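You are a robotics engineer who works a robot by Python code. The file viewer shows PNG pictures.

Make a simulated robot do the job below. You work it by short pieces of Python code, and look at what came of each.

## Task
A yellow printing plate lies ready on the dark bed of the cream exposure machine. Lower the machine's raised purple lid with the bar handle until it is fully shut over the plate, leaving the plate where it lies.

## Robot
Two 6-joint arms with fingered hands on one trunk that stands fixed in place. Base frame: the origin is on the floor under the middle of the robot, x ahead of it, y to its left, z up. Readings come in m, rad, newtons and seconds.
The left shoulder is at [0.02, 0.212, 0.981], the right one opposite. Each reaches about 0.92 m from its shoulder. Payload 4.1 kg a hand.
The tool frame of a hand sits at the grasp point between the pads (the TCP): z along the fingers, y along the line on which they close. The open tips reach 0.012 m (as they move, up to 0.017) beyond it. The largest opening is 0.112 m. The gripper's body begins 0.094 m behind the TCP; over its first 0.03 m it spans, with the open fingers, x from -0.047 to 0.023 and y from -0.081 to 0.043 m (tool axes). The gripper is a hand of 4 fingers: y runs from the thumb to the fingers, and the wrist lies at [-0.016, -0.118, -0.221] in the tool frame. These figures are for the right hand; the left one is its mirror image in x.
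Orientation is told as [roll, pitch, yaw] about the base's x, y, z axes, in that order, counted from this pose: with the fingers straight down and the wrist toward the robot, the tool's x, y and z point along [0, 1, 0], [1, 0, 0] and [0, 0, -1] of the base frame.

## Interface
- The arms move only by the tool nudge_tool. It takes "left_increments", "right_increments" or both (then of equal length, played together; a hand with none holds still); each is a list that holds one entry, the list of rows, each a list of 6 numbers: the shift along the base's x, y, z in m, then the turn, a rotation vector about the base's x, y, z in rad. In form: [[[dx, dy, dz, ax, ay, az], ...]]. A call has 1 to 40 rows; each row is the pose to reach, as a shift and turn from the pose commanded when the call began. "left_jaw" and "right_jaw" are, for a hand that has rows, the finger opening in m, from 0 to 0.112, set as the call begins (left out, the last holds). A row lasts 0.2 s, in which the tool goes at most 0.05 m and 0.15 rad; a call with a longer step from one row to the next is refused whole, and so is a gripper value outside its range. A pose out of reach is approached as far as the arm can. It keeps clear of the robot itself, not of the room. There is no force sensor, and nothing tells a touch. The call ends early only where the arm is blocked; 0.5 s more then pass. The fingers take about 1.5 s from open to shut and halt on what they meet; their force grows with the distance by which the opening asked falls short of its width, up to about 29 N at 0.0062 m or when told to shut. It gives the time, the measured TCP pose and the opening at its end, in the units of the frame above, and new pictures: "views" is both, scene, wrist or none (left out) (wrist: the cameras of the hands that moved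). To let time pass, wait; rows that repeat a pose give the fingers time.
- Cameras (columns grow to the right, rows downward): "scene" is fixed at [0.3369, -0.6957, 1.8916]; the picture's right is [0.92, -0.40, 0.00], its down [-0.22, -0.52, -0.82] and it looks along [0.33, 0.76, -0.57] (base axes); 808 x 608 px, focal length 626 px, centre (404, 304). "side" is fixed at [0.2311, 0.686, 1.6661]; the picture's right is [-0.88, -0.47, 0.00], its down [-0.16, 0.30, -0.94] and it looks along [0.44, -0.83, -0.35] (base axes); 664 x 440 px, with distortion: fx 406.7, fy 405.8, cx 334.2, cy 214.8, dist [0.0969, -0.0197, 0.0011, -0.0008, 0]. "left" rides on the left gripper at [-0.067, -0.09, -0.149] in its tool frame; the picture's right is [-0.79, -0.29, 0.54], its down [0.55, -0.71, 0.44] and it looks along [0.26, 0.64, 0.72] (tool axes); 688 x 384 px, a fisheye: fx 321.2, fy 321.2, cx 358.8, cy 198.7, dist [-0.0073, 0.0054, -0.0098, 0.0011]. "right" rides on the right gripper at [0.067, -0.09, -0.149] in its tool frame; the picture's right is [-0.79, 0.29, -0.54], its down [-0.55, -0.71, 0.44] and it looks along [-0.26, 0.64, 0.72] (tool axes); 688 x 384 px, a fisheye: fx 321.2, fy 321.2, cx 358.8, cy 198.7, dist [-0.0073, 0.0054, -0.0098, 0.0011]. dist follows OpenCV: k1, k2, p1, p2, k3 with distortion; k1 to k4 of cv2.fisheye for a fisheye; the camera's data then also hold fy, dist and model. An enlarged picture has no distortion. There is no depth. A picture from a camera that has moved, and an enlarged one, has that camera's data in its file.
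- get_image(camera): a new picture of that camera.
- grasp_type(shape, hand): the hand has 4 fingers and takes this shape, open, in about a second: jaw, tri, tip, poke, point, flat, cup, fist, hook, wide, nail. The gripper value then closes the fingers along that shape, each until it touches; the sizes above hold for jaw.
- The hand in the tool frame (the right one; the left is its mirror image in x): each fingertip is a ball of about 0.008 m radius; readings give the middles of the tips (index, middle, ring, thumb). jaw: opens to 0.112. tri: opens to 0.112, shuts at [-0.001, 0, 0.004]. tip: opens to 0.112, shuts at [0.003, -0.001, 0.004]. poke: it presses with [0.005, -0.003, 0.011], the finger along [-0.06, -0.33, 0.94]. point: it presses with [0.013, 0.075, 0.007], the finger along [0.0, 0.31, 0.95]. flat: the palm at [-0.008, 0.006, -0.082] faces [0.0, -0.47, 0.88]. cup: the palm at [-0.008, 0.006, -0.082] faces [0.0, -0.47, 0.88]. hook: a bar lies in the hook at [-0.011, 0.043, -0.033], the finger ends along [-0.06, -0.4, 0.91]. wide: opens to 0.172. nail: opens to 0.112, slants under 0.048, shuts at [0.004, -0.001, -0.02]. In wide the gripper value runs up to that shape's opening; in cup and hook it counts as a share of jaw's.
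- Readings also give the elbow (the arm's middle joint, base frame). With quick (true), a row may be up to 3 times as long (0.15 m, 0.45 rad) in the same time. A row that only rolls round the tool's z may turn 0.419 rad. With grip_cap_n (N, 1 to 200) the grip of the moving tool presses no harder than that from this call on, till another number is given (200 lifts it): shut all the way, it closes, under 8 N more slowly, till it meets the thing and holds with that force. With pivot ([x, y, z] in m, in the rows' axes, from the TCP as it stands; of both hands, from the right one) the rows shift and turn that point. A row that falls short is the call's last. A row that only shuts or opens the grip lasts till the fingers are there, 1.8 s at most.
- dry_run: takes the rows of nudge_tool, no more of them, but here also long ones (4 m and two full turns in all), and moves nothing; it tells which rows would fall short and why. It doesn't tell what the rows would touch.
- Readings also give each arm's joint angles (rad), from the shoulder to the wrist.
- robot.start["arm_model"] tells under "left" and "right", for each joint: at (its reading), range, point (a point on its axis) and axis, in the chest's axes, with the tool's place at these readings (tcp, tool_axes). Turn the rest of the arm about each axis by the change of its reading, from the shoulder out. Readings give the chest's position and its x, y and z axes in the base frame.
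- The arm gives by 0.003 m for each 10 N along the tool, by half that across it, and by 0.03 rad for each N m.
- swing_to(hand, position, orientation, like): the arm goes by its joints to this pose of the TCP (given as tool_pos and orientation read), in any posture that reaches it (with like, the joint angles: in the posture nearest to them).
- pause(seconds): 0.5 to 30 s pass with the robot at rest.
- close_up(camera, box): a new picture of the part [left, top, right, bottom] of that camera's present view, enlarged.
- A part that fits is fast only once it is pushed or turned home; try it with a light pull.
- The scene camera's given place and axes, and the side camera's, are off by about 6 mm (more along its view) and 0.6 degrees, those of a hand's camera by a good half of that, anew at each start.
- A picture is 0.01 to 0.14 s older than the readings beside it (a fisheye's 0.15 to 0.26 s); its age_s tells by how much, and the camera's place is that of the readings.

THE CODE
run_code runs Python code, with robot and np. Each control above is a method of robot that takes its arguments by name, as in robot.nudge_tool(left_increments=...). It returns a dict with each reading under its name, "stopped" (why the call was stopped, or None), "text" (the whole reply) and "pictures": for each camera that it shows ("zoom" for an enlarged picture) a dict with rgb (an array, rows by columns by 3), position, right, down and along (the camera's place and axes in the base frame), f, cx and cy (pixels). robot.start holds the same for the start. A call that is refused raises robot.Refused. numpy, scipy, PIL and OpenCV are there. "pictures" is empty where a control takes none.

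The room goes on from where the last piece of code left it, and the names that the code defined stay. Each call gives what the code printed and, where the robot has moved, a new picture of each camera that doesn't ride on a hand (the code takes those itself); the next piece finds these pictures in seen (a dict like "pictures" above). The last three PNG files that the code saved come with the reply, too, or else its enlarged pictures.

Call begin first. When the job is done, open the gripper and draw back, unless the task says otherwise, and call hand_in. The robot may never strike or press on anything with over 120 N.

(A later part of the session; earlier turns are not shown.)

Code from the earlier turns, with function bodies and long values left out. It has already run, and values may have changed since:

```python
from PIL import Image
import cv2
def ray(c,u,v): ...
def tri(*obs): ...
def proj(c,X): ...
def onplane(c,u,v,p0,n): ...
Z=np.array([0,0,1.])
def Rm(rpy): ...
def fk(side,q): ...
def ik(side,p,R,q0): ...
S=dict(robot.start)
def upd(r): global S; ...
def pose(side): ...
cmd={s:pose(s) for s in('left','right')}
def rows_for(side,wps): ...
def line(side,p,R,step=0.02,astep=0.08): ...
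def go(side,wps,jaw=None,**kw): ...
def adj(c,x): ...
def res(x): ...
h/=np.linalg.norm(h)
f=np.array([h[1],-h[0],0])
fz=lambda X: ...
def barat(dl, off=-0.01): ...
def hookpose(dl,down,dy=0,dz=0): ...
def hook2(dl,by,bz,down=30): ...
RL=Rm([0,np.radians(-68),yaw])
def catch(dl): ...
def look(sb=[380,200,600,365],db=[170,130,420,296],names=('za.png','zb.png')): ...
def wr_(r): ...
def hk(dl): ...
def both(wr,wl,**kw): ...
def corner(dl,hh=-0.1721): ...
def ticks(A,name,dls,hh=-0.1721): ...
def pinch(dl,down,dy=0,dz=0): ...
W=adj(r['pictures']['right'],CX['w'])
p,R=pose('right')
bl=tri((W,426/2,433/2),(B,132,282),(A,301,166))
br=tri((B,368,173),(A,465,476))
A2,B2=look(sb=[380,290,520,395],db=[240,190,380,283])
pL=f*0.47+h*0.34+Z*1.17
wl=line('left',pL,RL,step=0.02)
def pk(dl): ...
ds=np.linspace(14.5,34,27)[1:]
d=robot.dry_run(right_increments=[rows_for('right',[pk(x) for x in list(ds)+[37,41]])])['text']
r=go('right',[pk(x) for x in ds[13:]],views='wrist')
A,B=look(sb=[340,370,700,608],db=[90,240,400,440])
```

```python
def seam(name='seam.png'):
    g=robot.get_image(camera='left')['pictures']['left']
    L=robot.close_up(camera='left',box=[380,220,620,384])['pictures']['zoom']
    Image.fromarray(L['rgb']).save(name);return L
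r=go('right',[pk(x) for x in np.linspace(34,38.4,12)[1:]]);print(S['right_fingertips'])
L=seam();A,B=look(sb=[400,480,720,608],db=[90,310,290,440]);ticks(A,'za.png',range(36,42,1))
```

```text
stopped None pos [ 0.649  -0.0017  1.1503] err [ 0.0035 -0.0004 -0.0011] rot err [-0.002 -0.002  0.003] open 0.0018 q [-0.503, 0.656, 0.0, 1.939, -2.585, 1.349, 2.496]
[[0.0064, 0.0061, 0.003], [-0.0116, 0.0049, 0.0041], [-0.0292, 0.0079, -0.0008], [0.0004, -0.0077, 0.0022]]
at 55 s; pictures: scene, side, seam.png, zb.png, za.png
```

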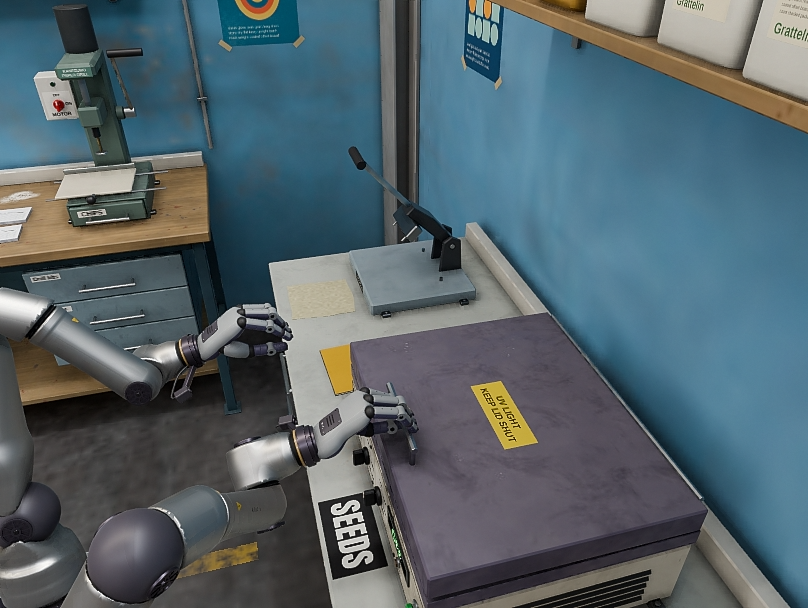

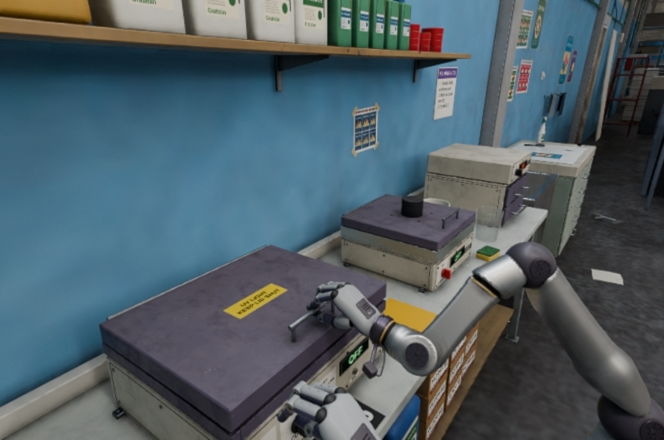

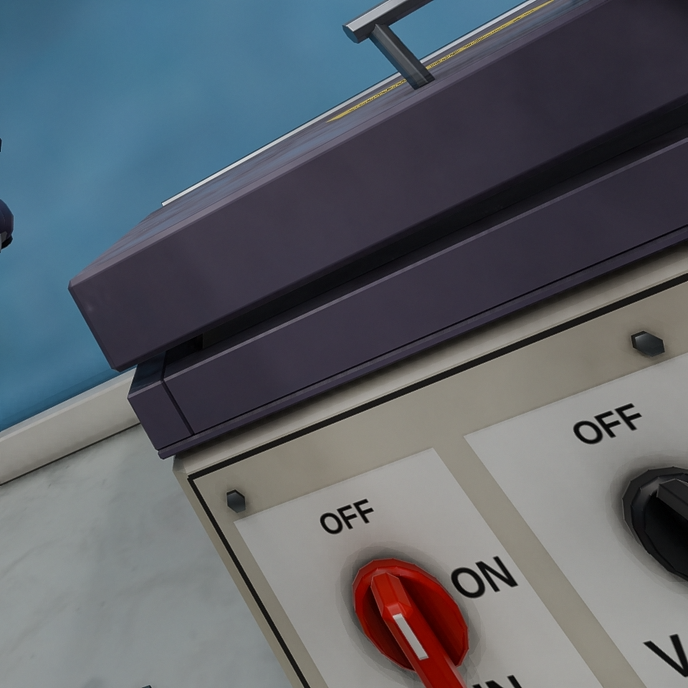

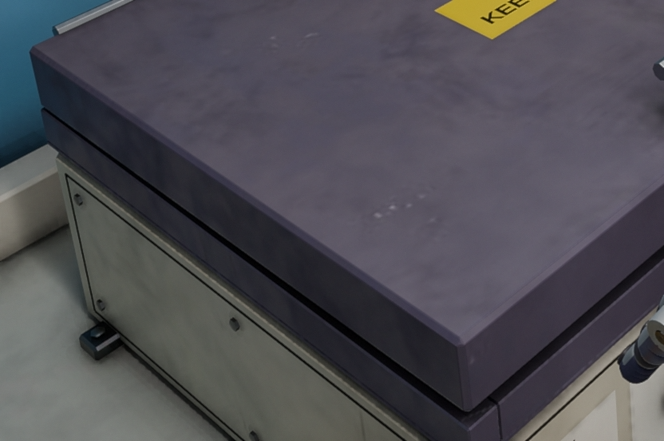

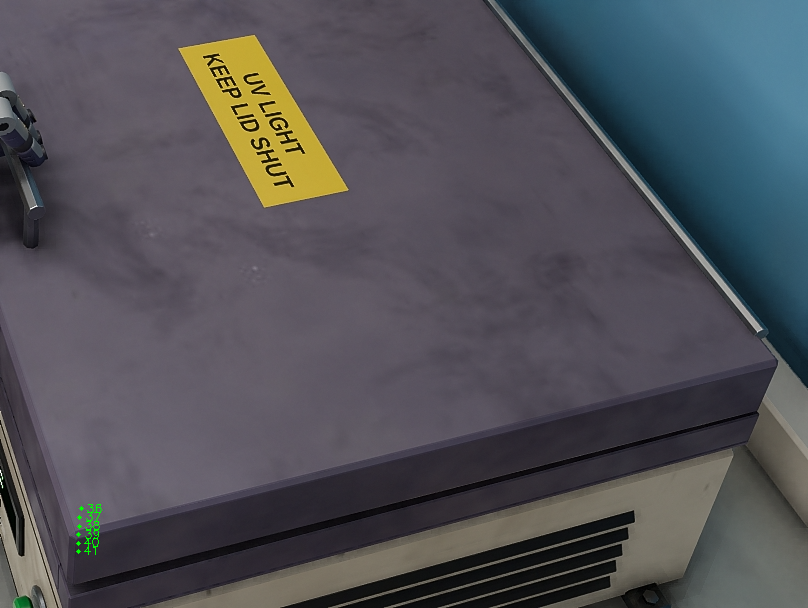

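```python
ims=[];last=38.4
for d in (39.2,39.7,40.1,40.5):
    r=go('right',[pk(x) for x in np.linspace(last,d,4)[1:]]);last=d
    L=robot.close_up(camera='left',box=[400,290,500,360])['pictures']['zoom'];ims.append(cv2.resize(L['rgb'],(500,500)))
    if S['right_tool_pos'][2]-cmd['right'][0][2]>0.004:break
while len(ims)<4: ims.append(ims[-1]*0)
Image.fromarray(np.vstack([np.hstack(ims[:2]),np.hstack(ims[2:])])).save('seam.png')
A,B=look(sb=[400,480,720,608],db=[90,310,290,440]);print(last,S['right_fingertips'])
```

```text
stopped None pos [ 0.6483 -0.0015  1.1462] err [ 0.0034 -0.0003  0.0005] rot err [-0.005 -0.004  0.002] open 0.0015 q [-0.497, 0.668, 0.0, 1.95, -2.601, 1.379, 2.508]
stopped None pos [6.4890e-01 5.0000e-04 1.1453e+00] err [0.0043 0.0016 0.0033] rot err [-0.004 -0.006  0.   ] open 0.0016 q [-0.494, 0.677, 0.0, 1.951, -2.611, 1.398, 2.517]
stopped None pos [ 0.6477 -0.0021  1.1434] err [ 0.0034 -0.001   0.0042] rot err [-0.    -0.006  0.002] open 0.0013 q [-0.492, 0.681, 0.0, 1.955, -2.616, 1.408, 2.525]
40.1 [[0.0069, 0.0085, 0.0041], [-0.0106, 0.006, 0.0033], [-0.0281, 0.0087, 0.0007], [0.0002, -0.0058, 0.0022]]
at 58 s; pictures: scene, side, seam.png, za.png, zb.png
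```

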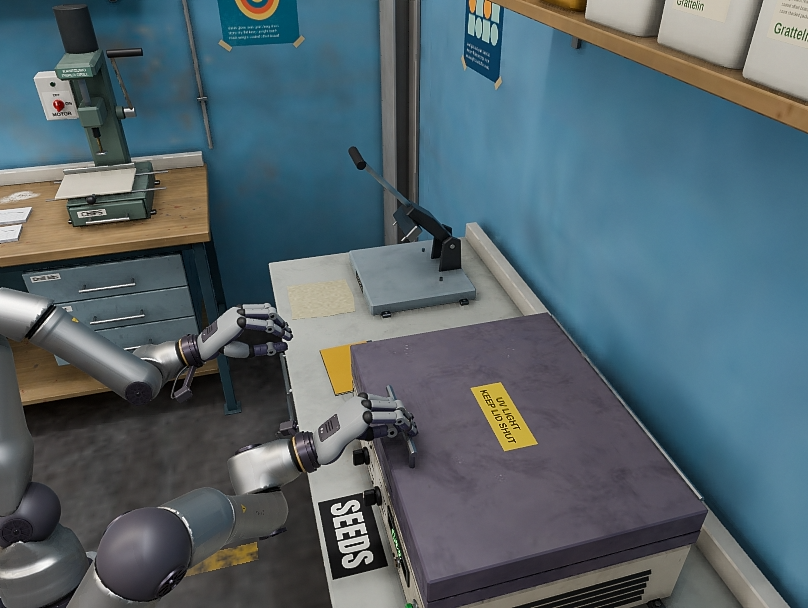

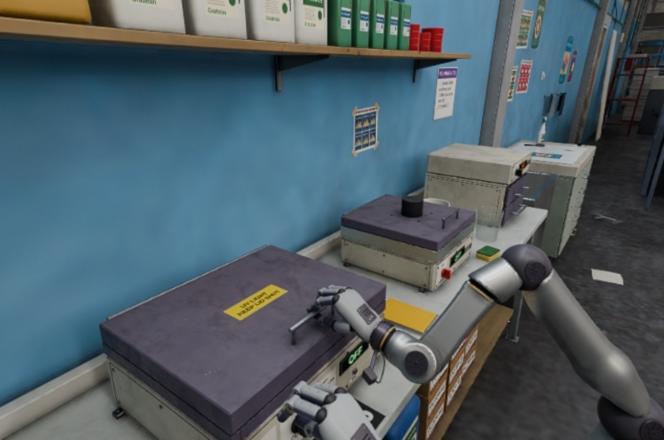

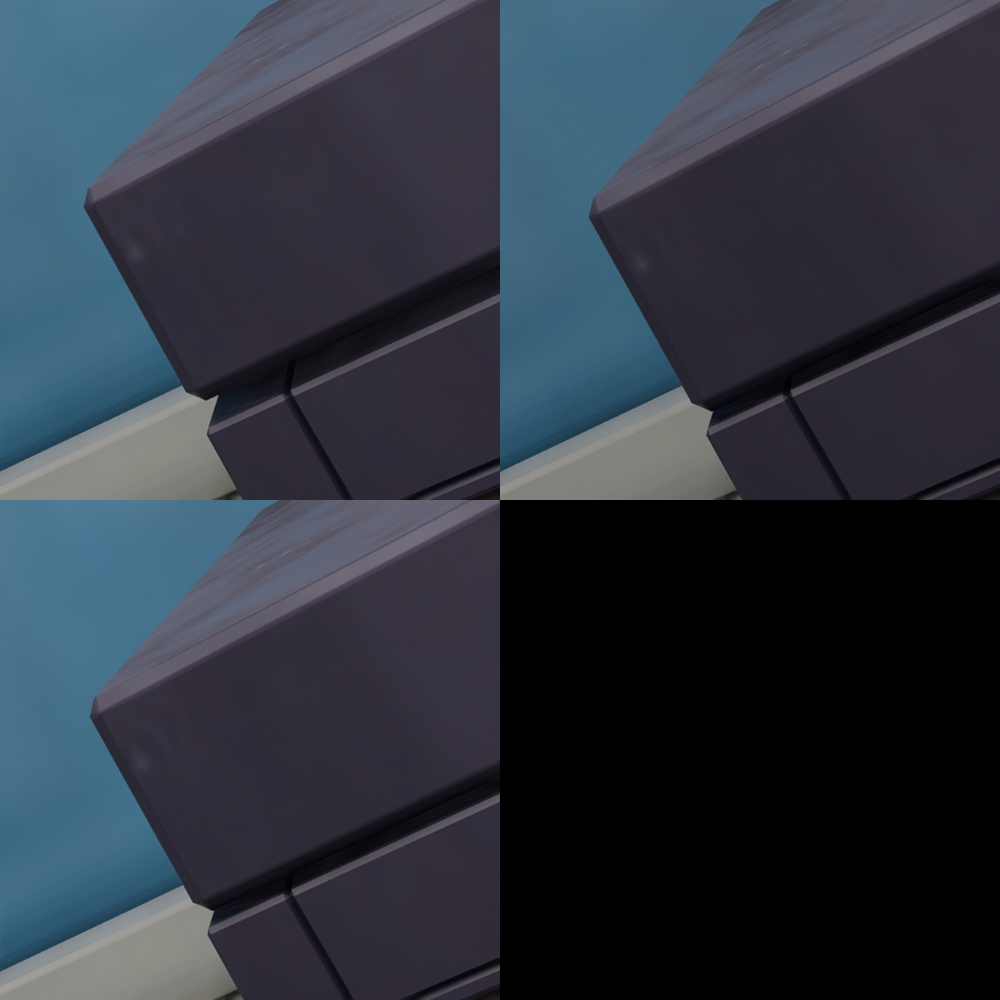

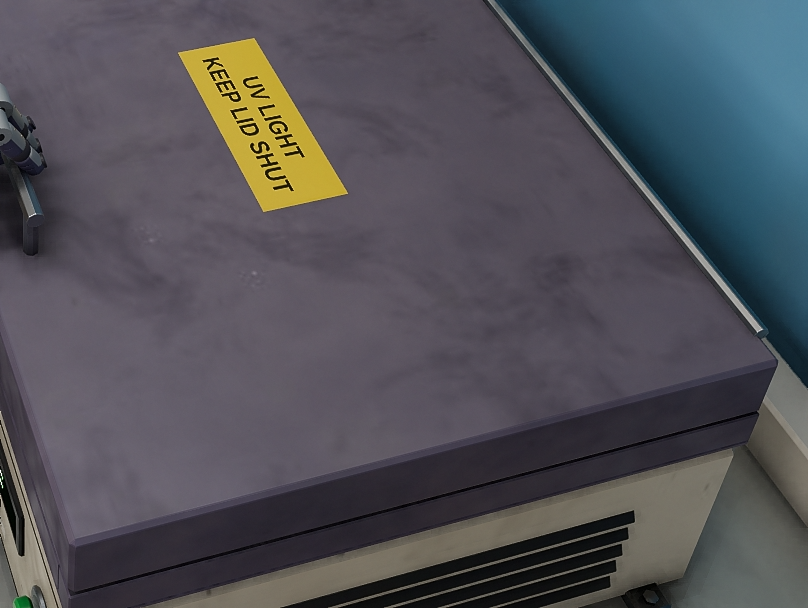

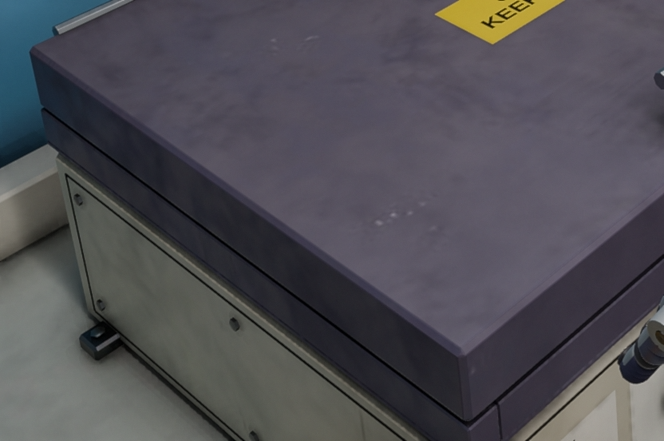

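```python
L0=robot.close_up(camera='left',box=[400,290,500,360])['pictures']['zoom']
r=go('right',[pk(x) for x in np.linspace(last,40.55,4)[1:]]);last=40.55;print(S['right_fingertips'])
L1=robot.close_up(camera='left',box=[400,290,500,360])['pictures']['zoom']
def edge(L):
    g=L['rgb'].astype(float);m=(g[...,2]-g[...,0]<25);m[int(m.shape[0]*.62):]=0
    ys,xs=np.nonzero(cv2.erode(m.astype(np.uint8),np.ones((3,3))));i=xs.argmin();return xs[i],ys[xs<=xs[i]+1].mean(),m.sum()
print(edge(L0),edge(L1),L0['f'])
Image.fromarray(np.hstack([L0['rgb'],L1['rgb']])).save('seam.png')
o=[robot.close_up(camera='scene',box=b_)['pictures']['zoom'] for b_ in([410,548,490,608],[640,495,720,555])]
Image.fromarray(np.clip(np.hstack([x['rgb'] for x in o])*1.8,0,255).astype(np.uint8)).save('za.png')
o2=[robot.close_up(camera='side',box=b_)['pictures']['zoom'] for b_ in([90,315,150,355],[200,400,260,440])]
Image.fromarray(np.clip(np.hstack([x['rgb'] for x in o2])*1.8,0,255).astype(np.uint8)).save('zb.png')
```

```text
stopped None pos [ 0.6478 -0.002   1.143 ] err [ 0.0037 -0.0009  0.0071] rot err [-0.    -0.006 -0.002] open 0.001 q [-0.49, 0.688, 0.0, 1.955, -2.621, 1.424, 2.531]
[[0.0075, 0.0083, 0.0055], [-0.0112, 0.0057, 0.0047], [-0.0281, 0.0087, 0.0007], [0.0002, -0.0058, 0.0022]]
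(np.int64(126), np.float64(295.7857142857143), np.int64(196266)) (np.int64(125), np.float64(296.7), np.int64(197415)) 1770.0
at 59 s; pictures: scene, side, seam.png, za.png, zb.png
```

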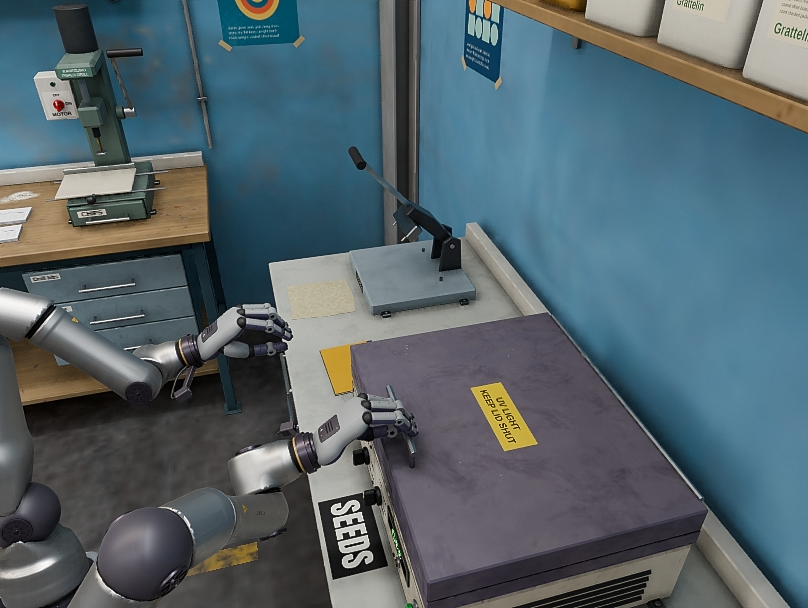

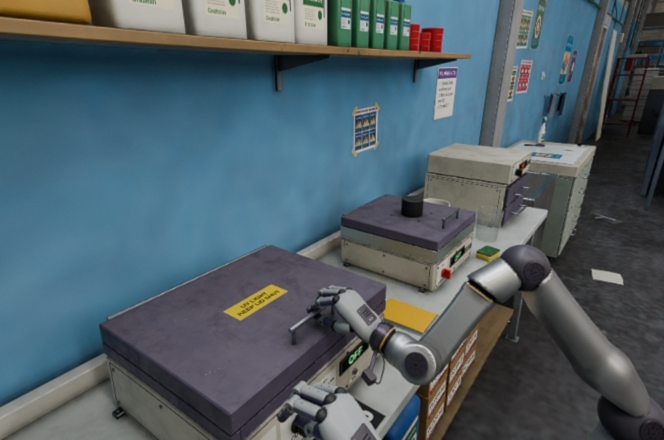

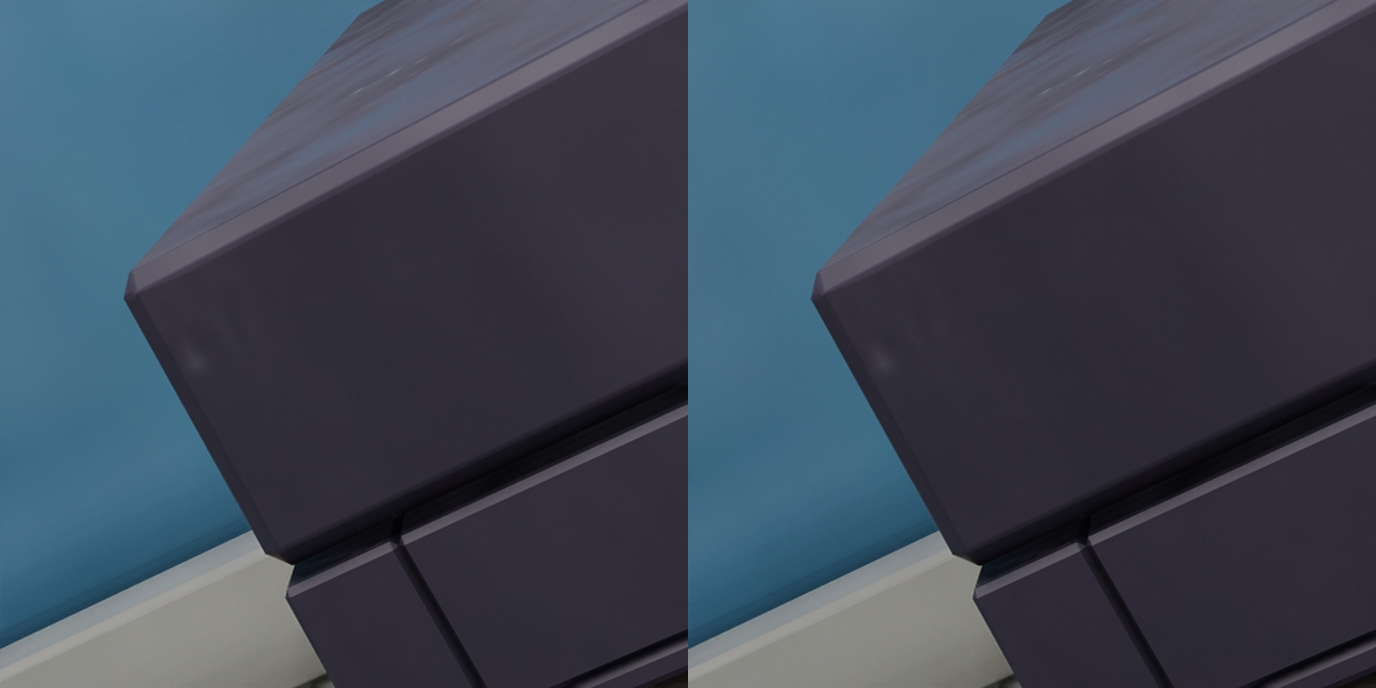

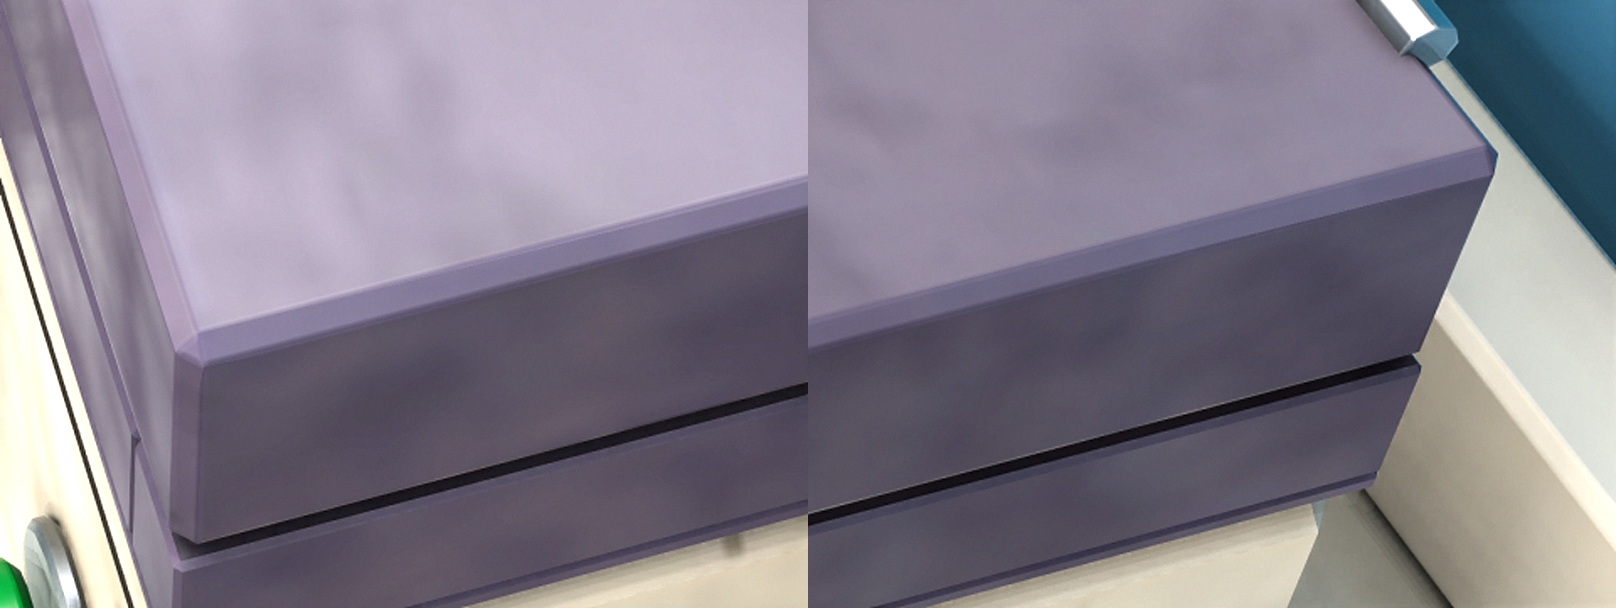

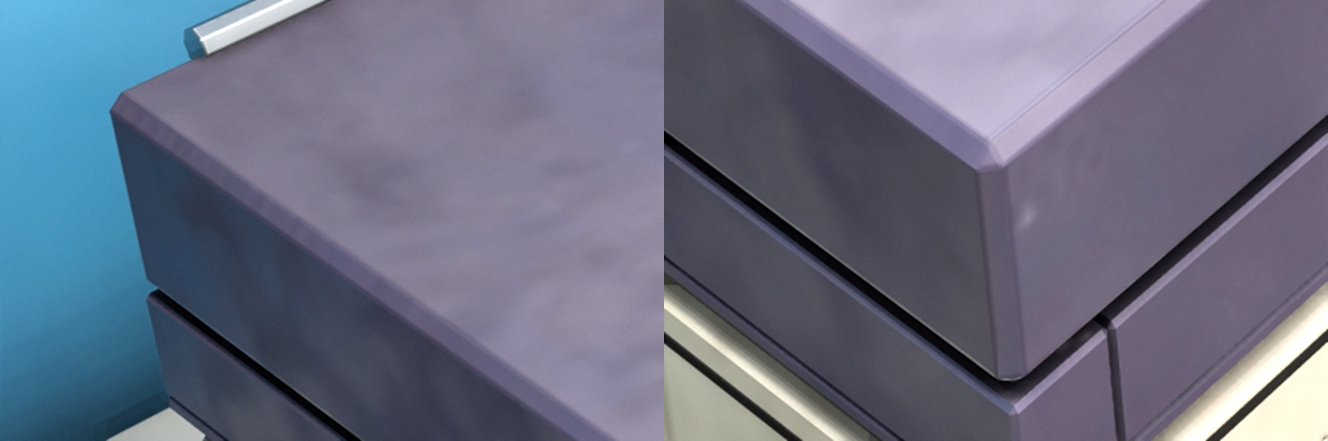

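```python
go('right',[pk(x) for x in (40.2,39.9,39.6)])
go('right',[cmd['right']],jaw=0.033)
p0,R0_=cmd['right']
go('right',line('right',p0-0.05*R0_[:,2]+0.002*R0_[:,1],R0_,step=0.007))
w=line('right',cmd['right'][0]-0.09*f+0.09*Z-0.08*h,R0_,step=0.02)
d=robot.dry_run(right_increments=[rows_for('right',w)])['text'];print(d)
if d.startswith('every'): go('right',w)
L2=robot.close_up(camera='left',box=[400,290,500,360])['pictures']['zoom'];print(edge(L2))
Image.fromarray(np.hstack([L1['rgb'],L2['rgb']])).save('seam.png')
```

```text
stopped None pos [ 0.6481 -0.002   1.1431] err [ 0.0035 -0.0009  0.0003] rot err [-0.003 -0.004 -0.001] open 0.0012 q [-0.496, 0.677, 0.0, 1.953, -2.608, 1.398, 2.517]
stopped None pos [6.4580e-01 6.0000e-04 1.1441e+00] err [0.0012 0.0017 0.0013] rot err [-0.003 -0.004 -0.001] open 0.0325 q [-0.501, 0.675, 0.0, 1.958, -2.602, 1.405, 2.517]
stopped None pos [0.6017 0.0061 1.1644] err [ 0.0015  0.0009 -0.0004] rot err [-0.004 -0.008 -0.002] open 0.033 q [-0.581, 0.59, 0.0, 2.075, -2.529, 1.45, 2.501]
every row is in reach
right fingertips at the last pose, as now bent (base frame): [[0.515, -0.055, 1.275], [0.513, -0.073, 1.275], [0.507, -0.093, 1.278], [0.495, -0.06, 1.231]]
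stopped None pos [ 0.4998 -0.0605  1.2548] err [ 0.0001  0.0006 -0.    ] rot err [-0.005 -0.005 -0.   ] open 0.033 q [-0.681, 0.183, 0.0, 2.316, -2.421, 1.351, 2.354]
(np.int64(124), np.float64(298.57142857142856), np.int64(197240))
at 65 s; pictures: scene, side, seam.png
```

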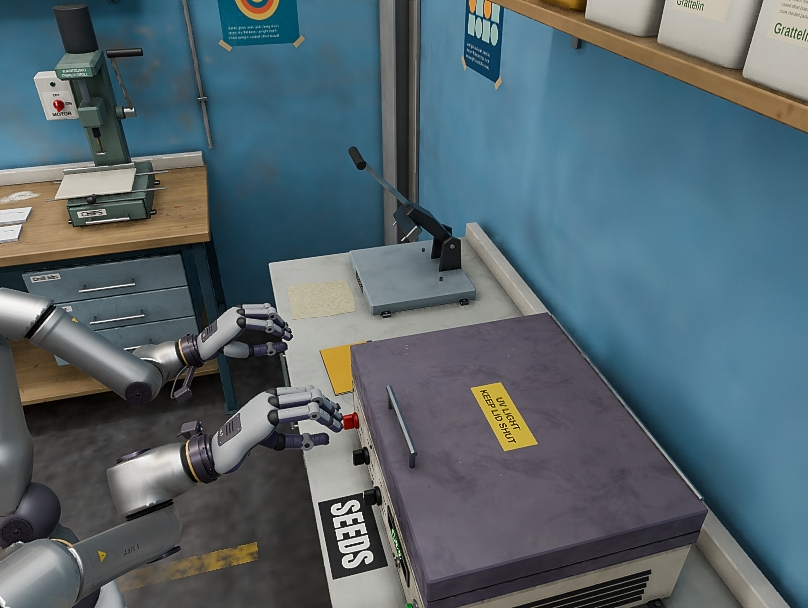

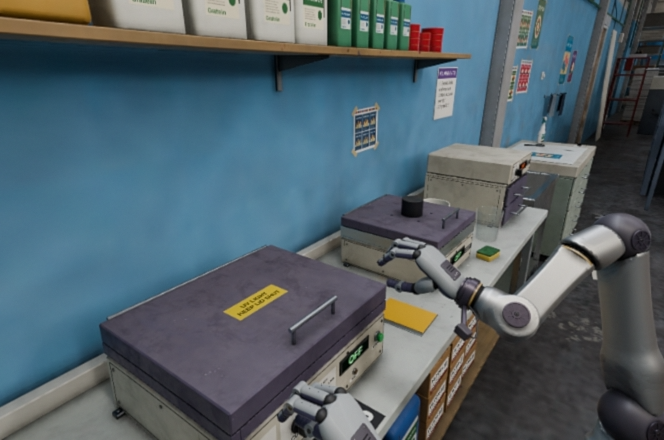

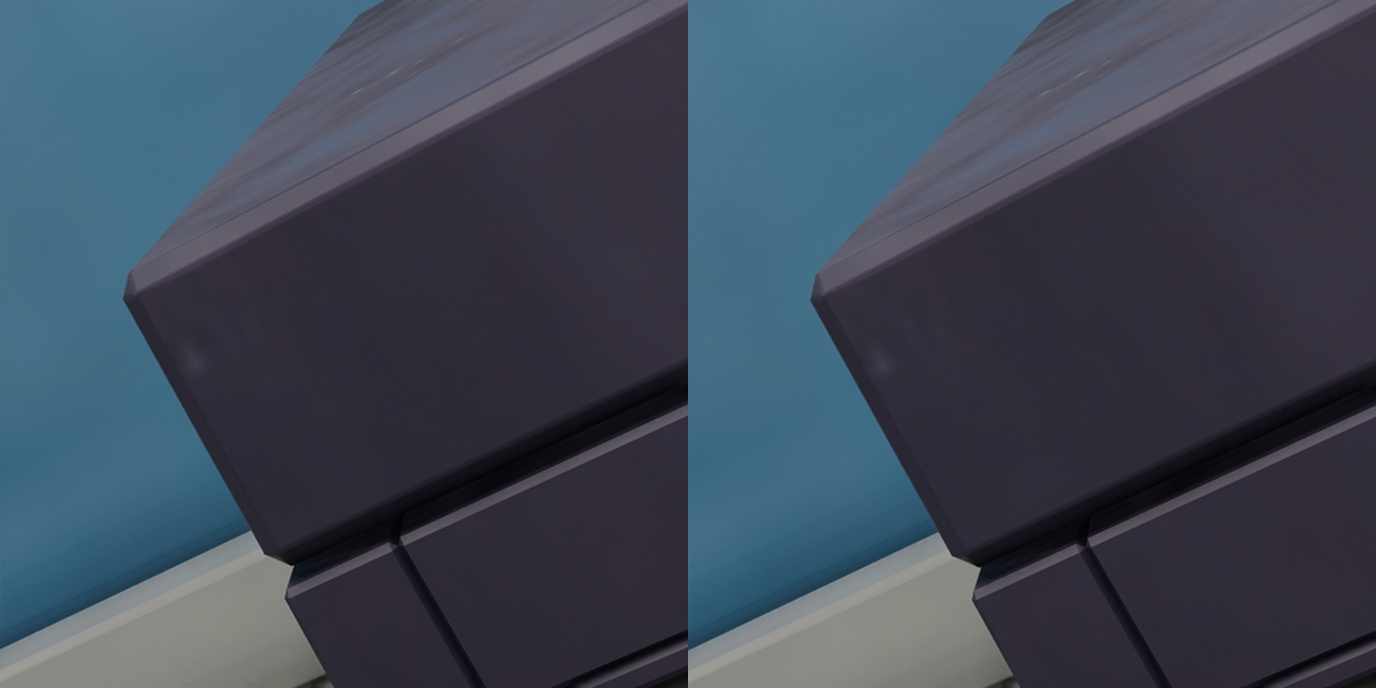

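```python
for s,dp in(('left',0.09*Z+0.05*h-0.02*f),('right',0.03*Z-0.08*h-0.02*f)):
    w=line(s,cmd[s][0]+dp,cmd[s][1],step=0.02)
    d=robot.dry_run(**{s+'_increments':[rows_for(s,w)]})['text'];print(d.splitlines()[0])
    go(s,w if d.startswith('every') else [cmd[s]],jaw=0.112)
r=upd(robot.pause(seconds=3));print(r['left_opening'],r['right_opening'])
A,B=look(sb=[320,300,730,608],db=[90,235,400,440])
Image.fromarray(np.vstack([robot.get_image(camera=c)['pictures'][c]['rgb'] for c in('left','right')])).save('w.png')
```

```text
every row is in reach
stopped None pos [0.5004 0.3223 1.2601] err [-0.0005  0.0003  0.0001] rot err [0.    0.006 0.003] open 0.112 q [0.028, -0.201, 0.0, 2.255, -0.375, -0.717, -0.016]
every row is in reach
stopped None pos [ 0.4696 -0.1367  1.2856] err [0.0011 0.0008 0.0008] rot err [-0.004 -0.005  0.   ] open 0.1059 q [-0.567, -0.063, 0.0, 2.388, -2.489, 1.169, 2.3]
0.1074 0.1118
at 71 s; pictures: scene, side, za.png, zb.png, w.png
```

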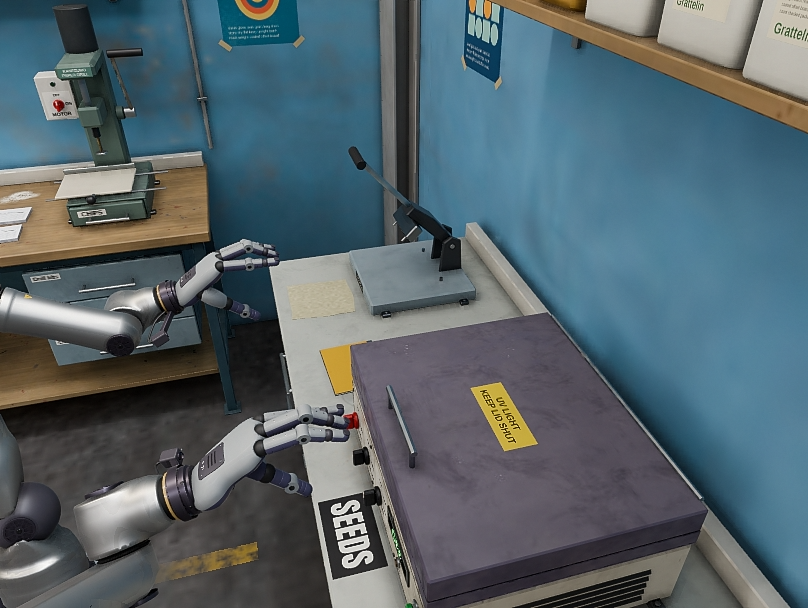

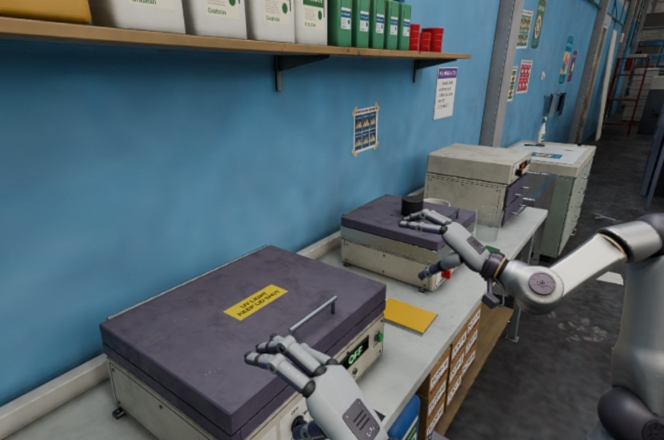

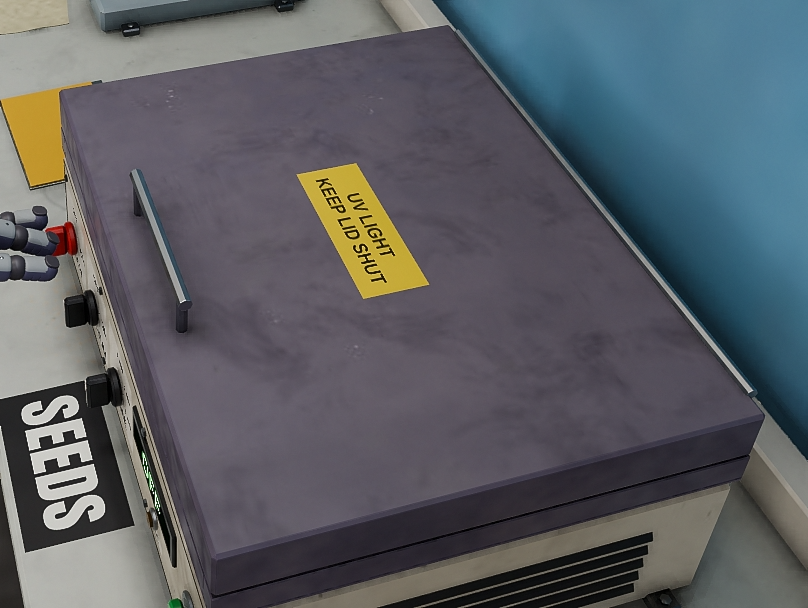

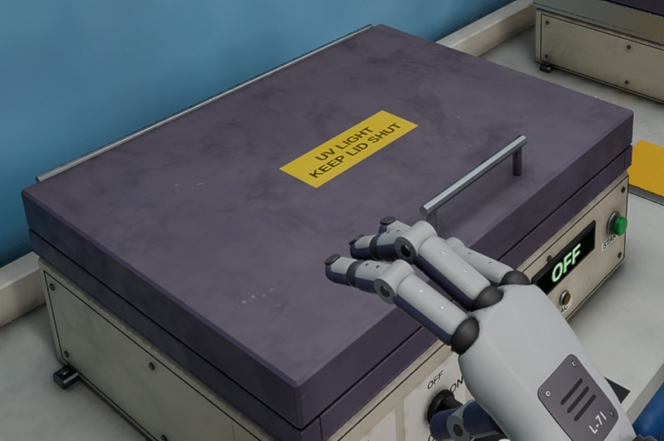

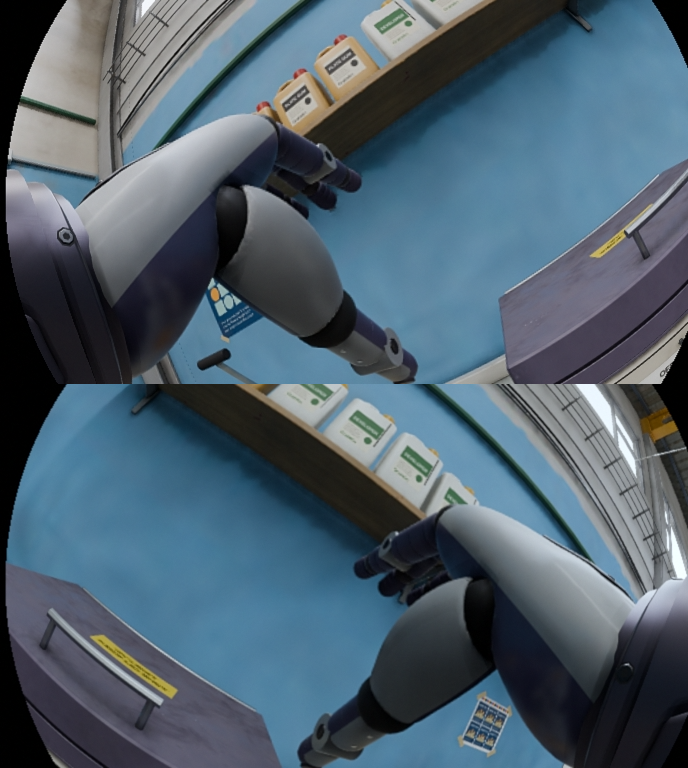

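Request:
hand_in()

```text
Handed in.
```

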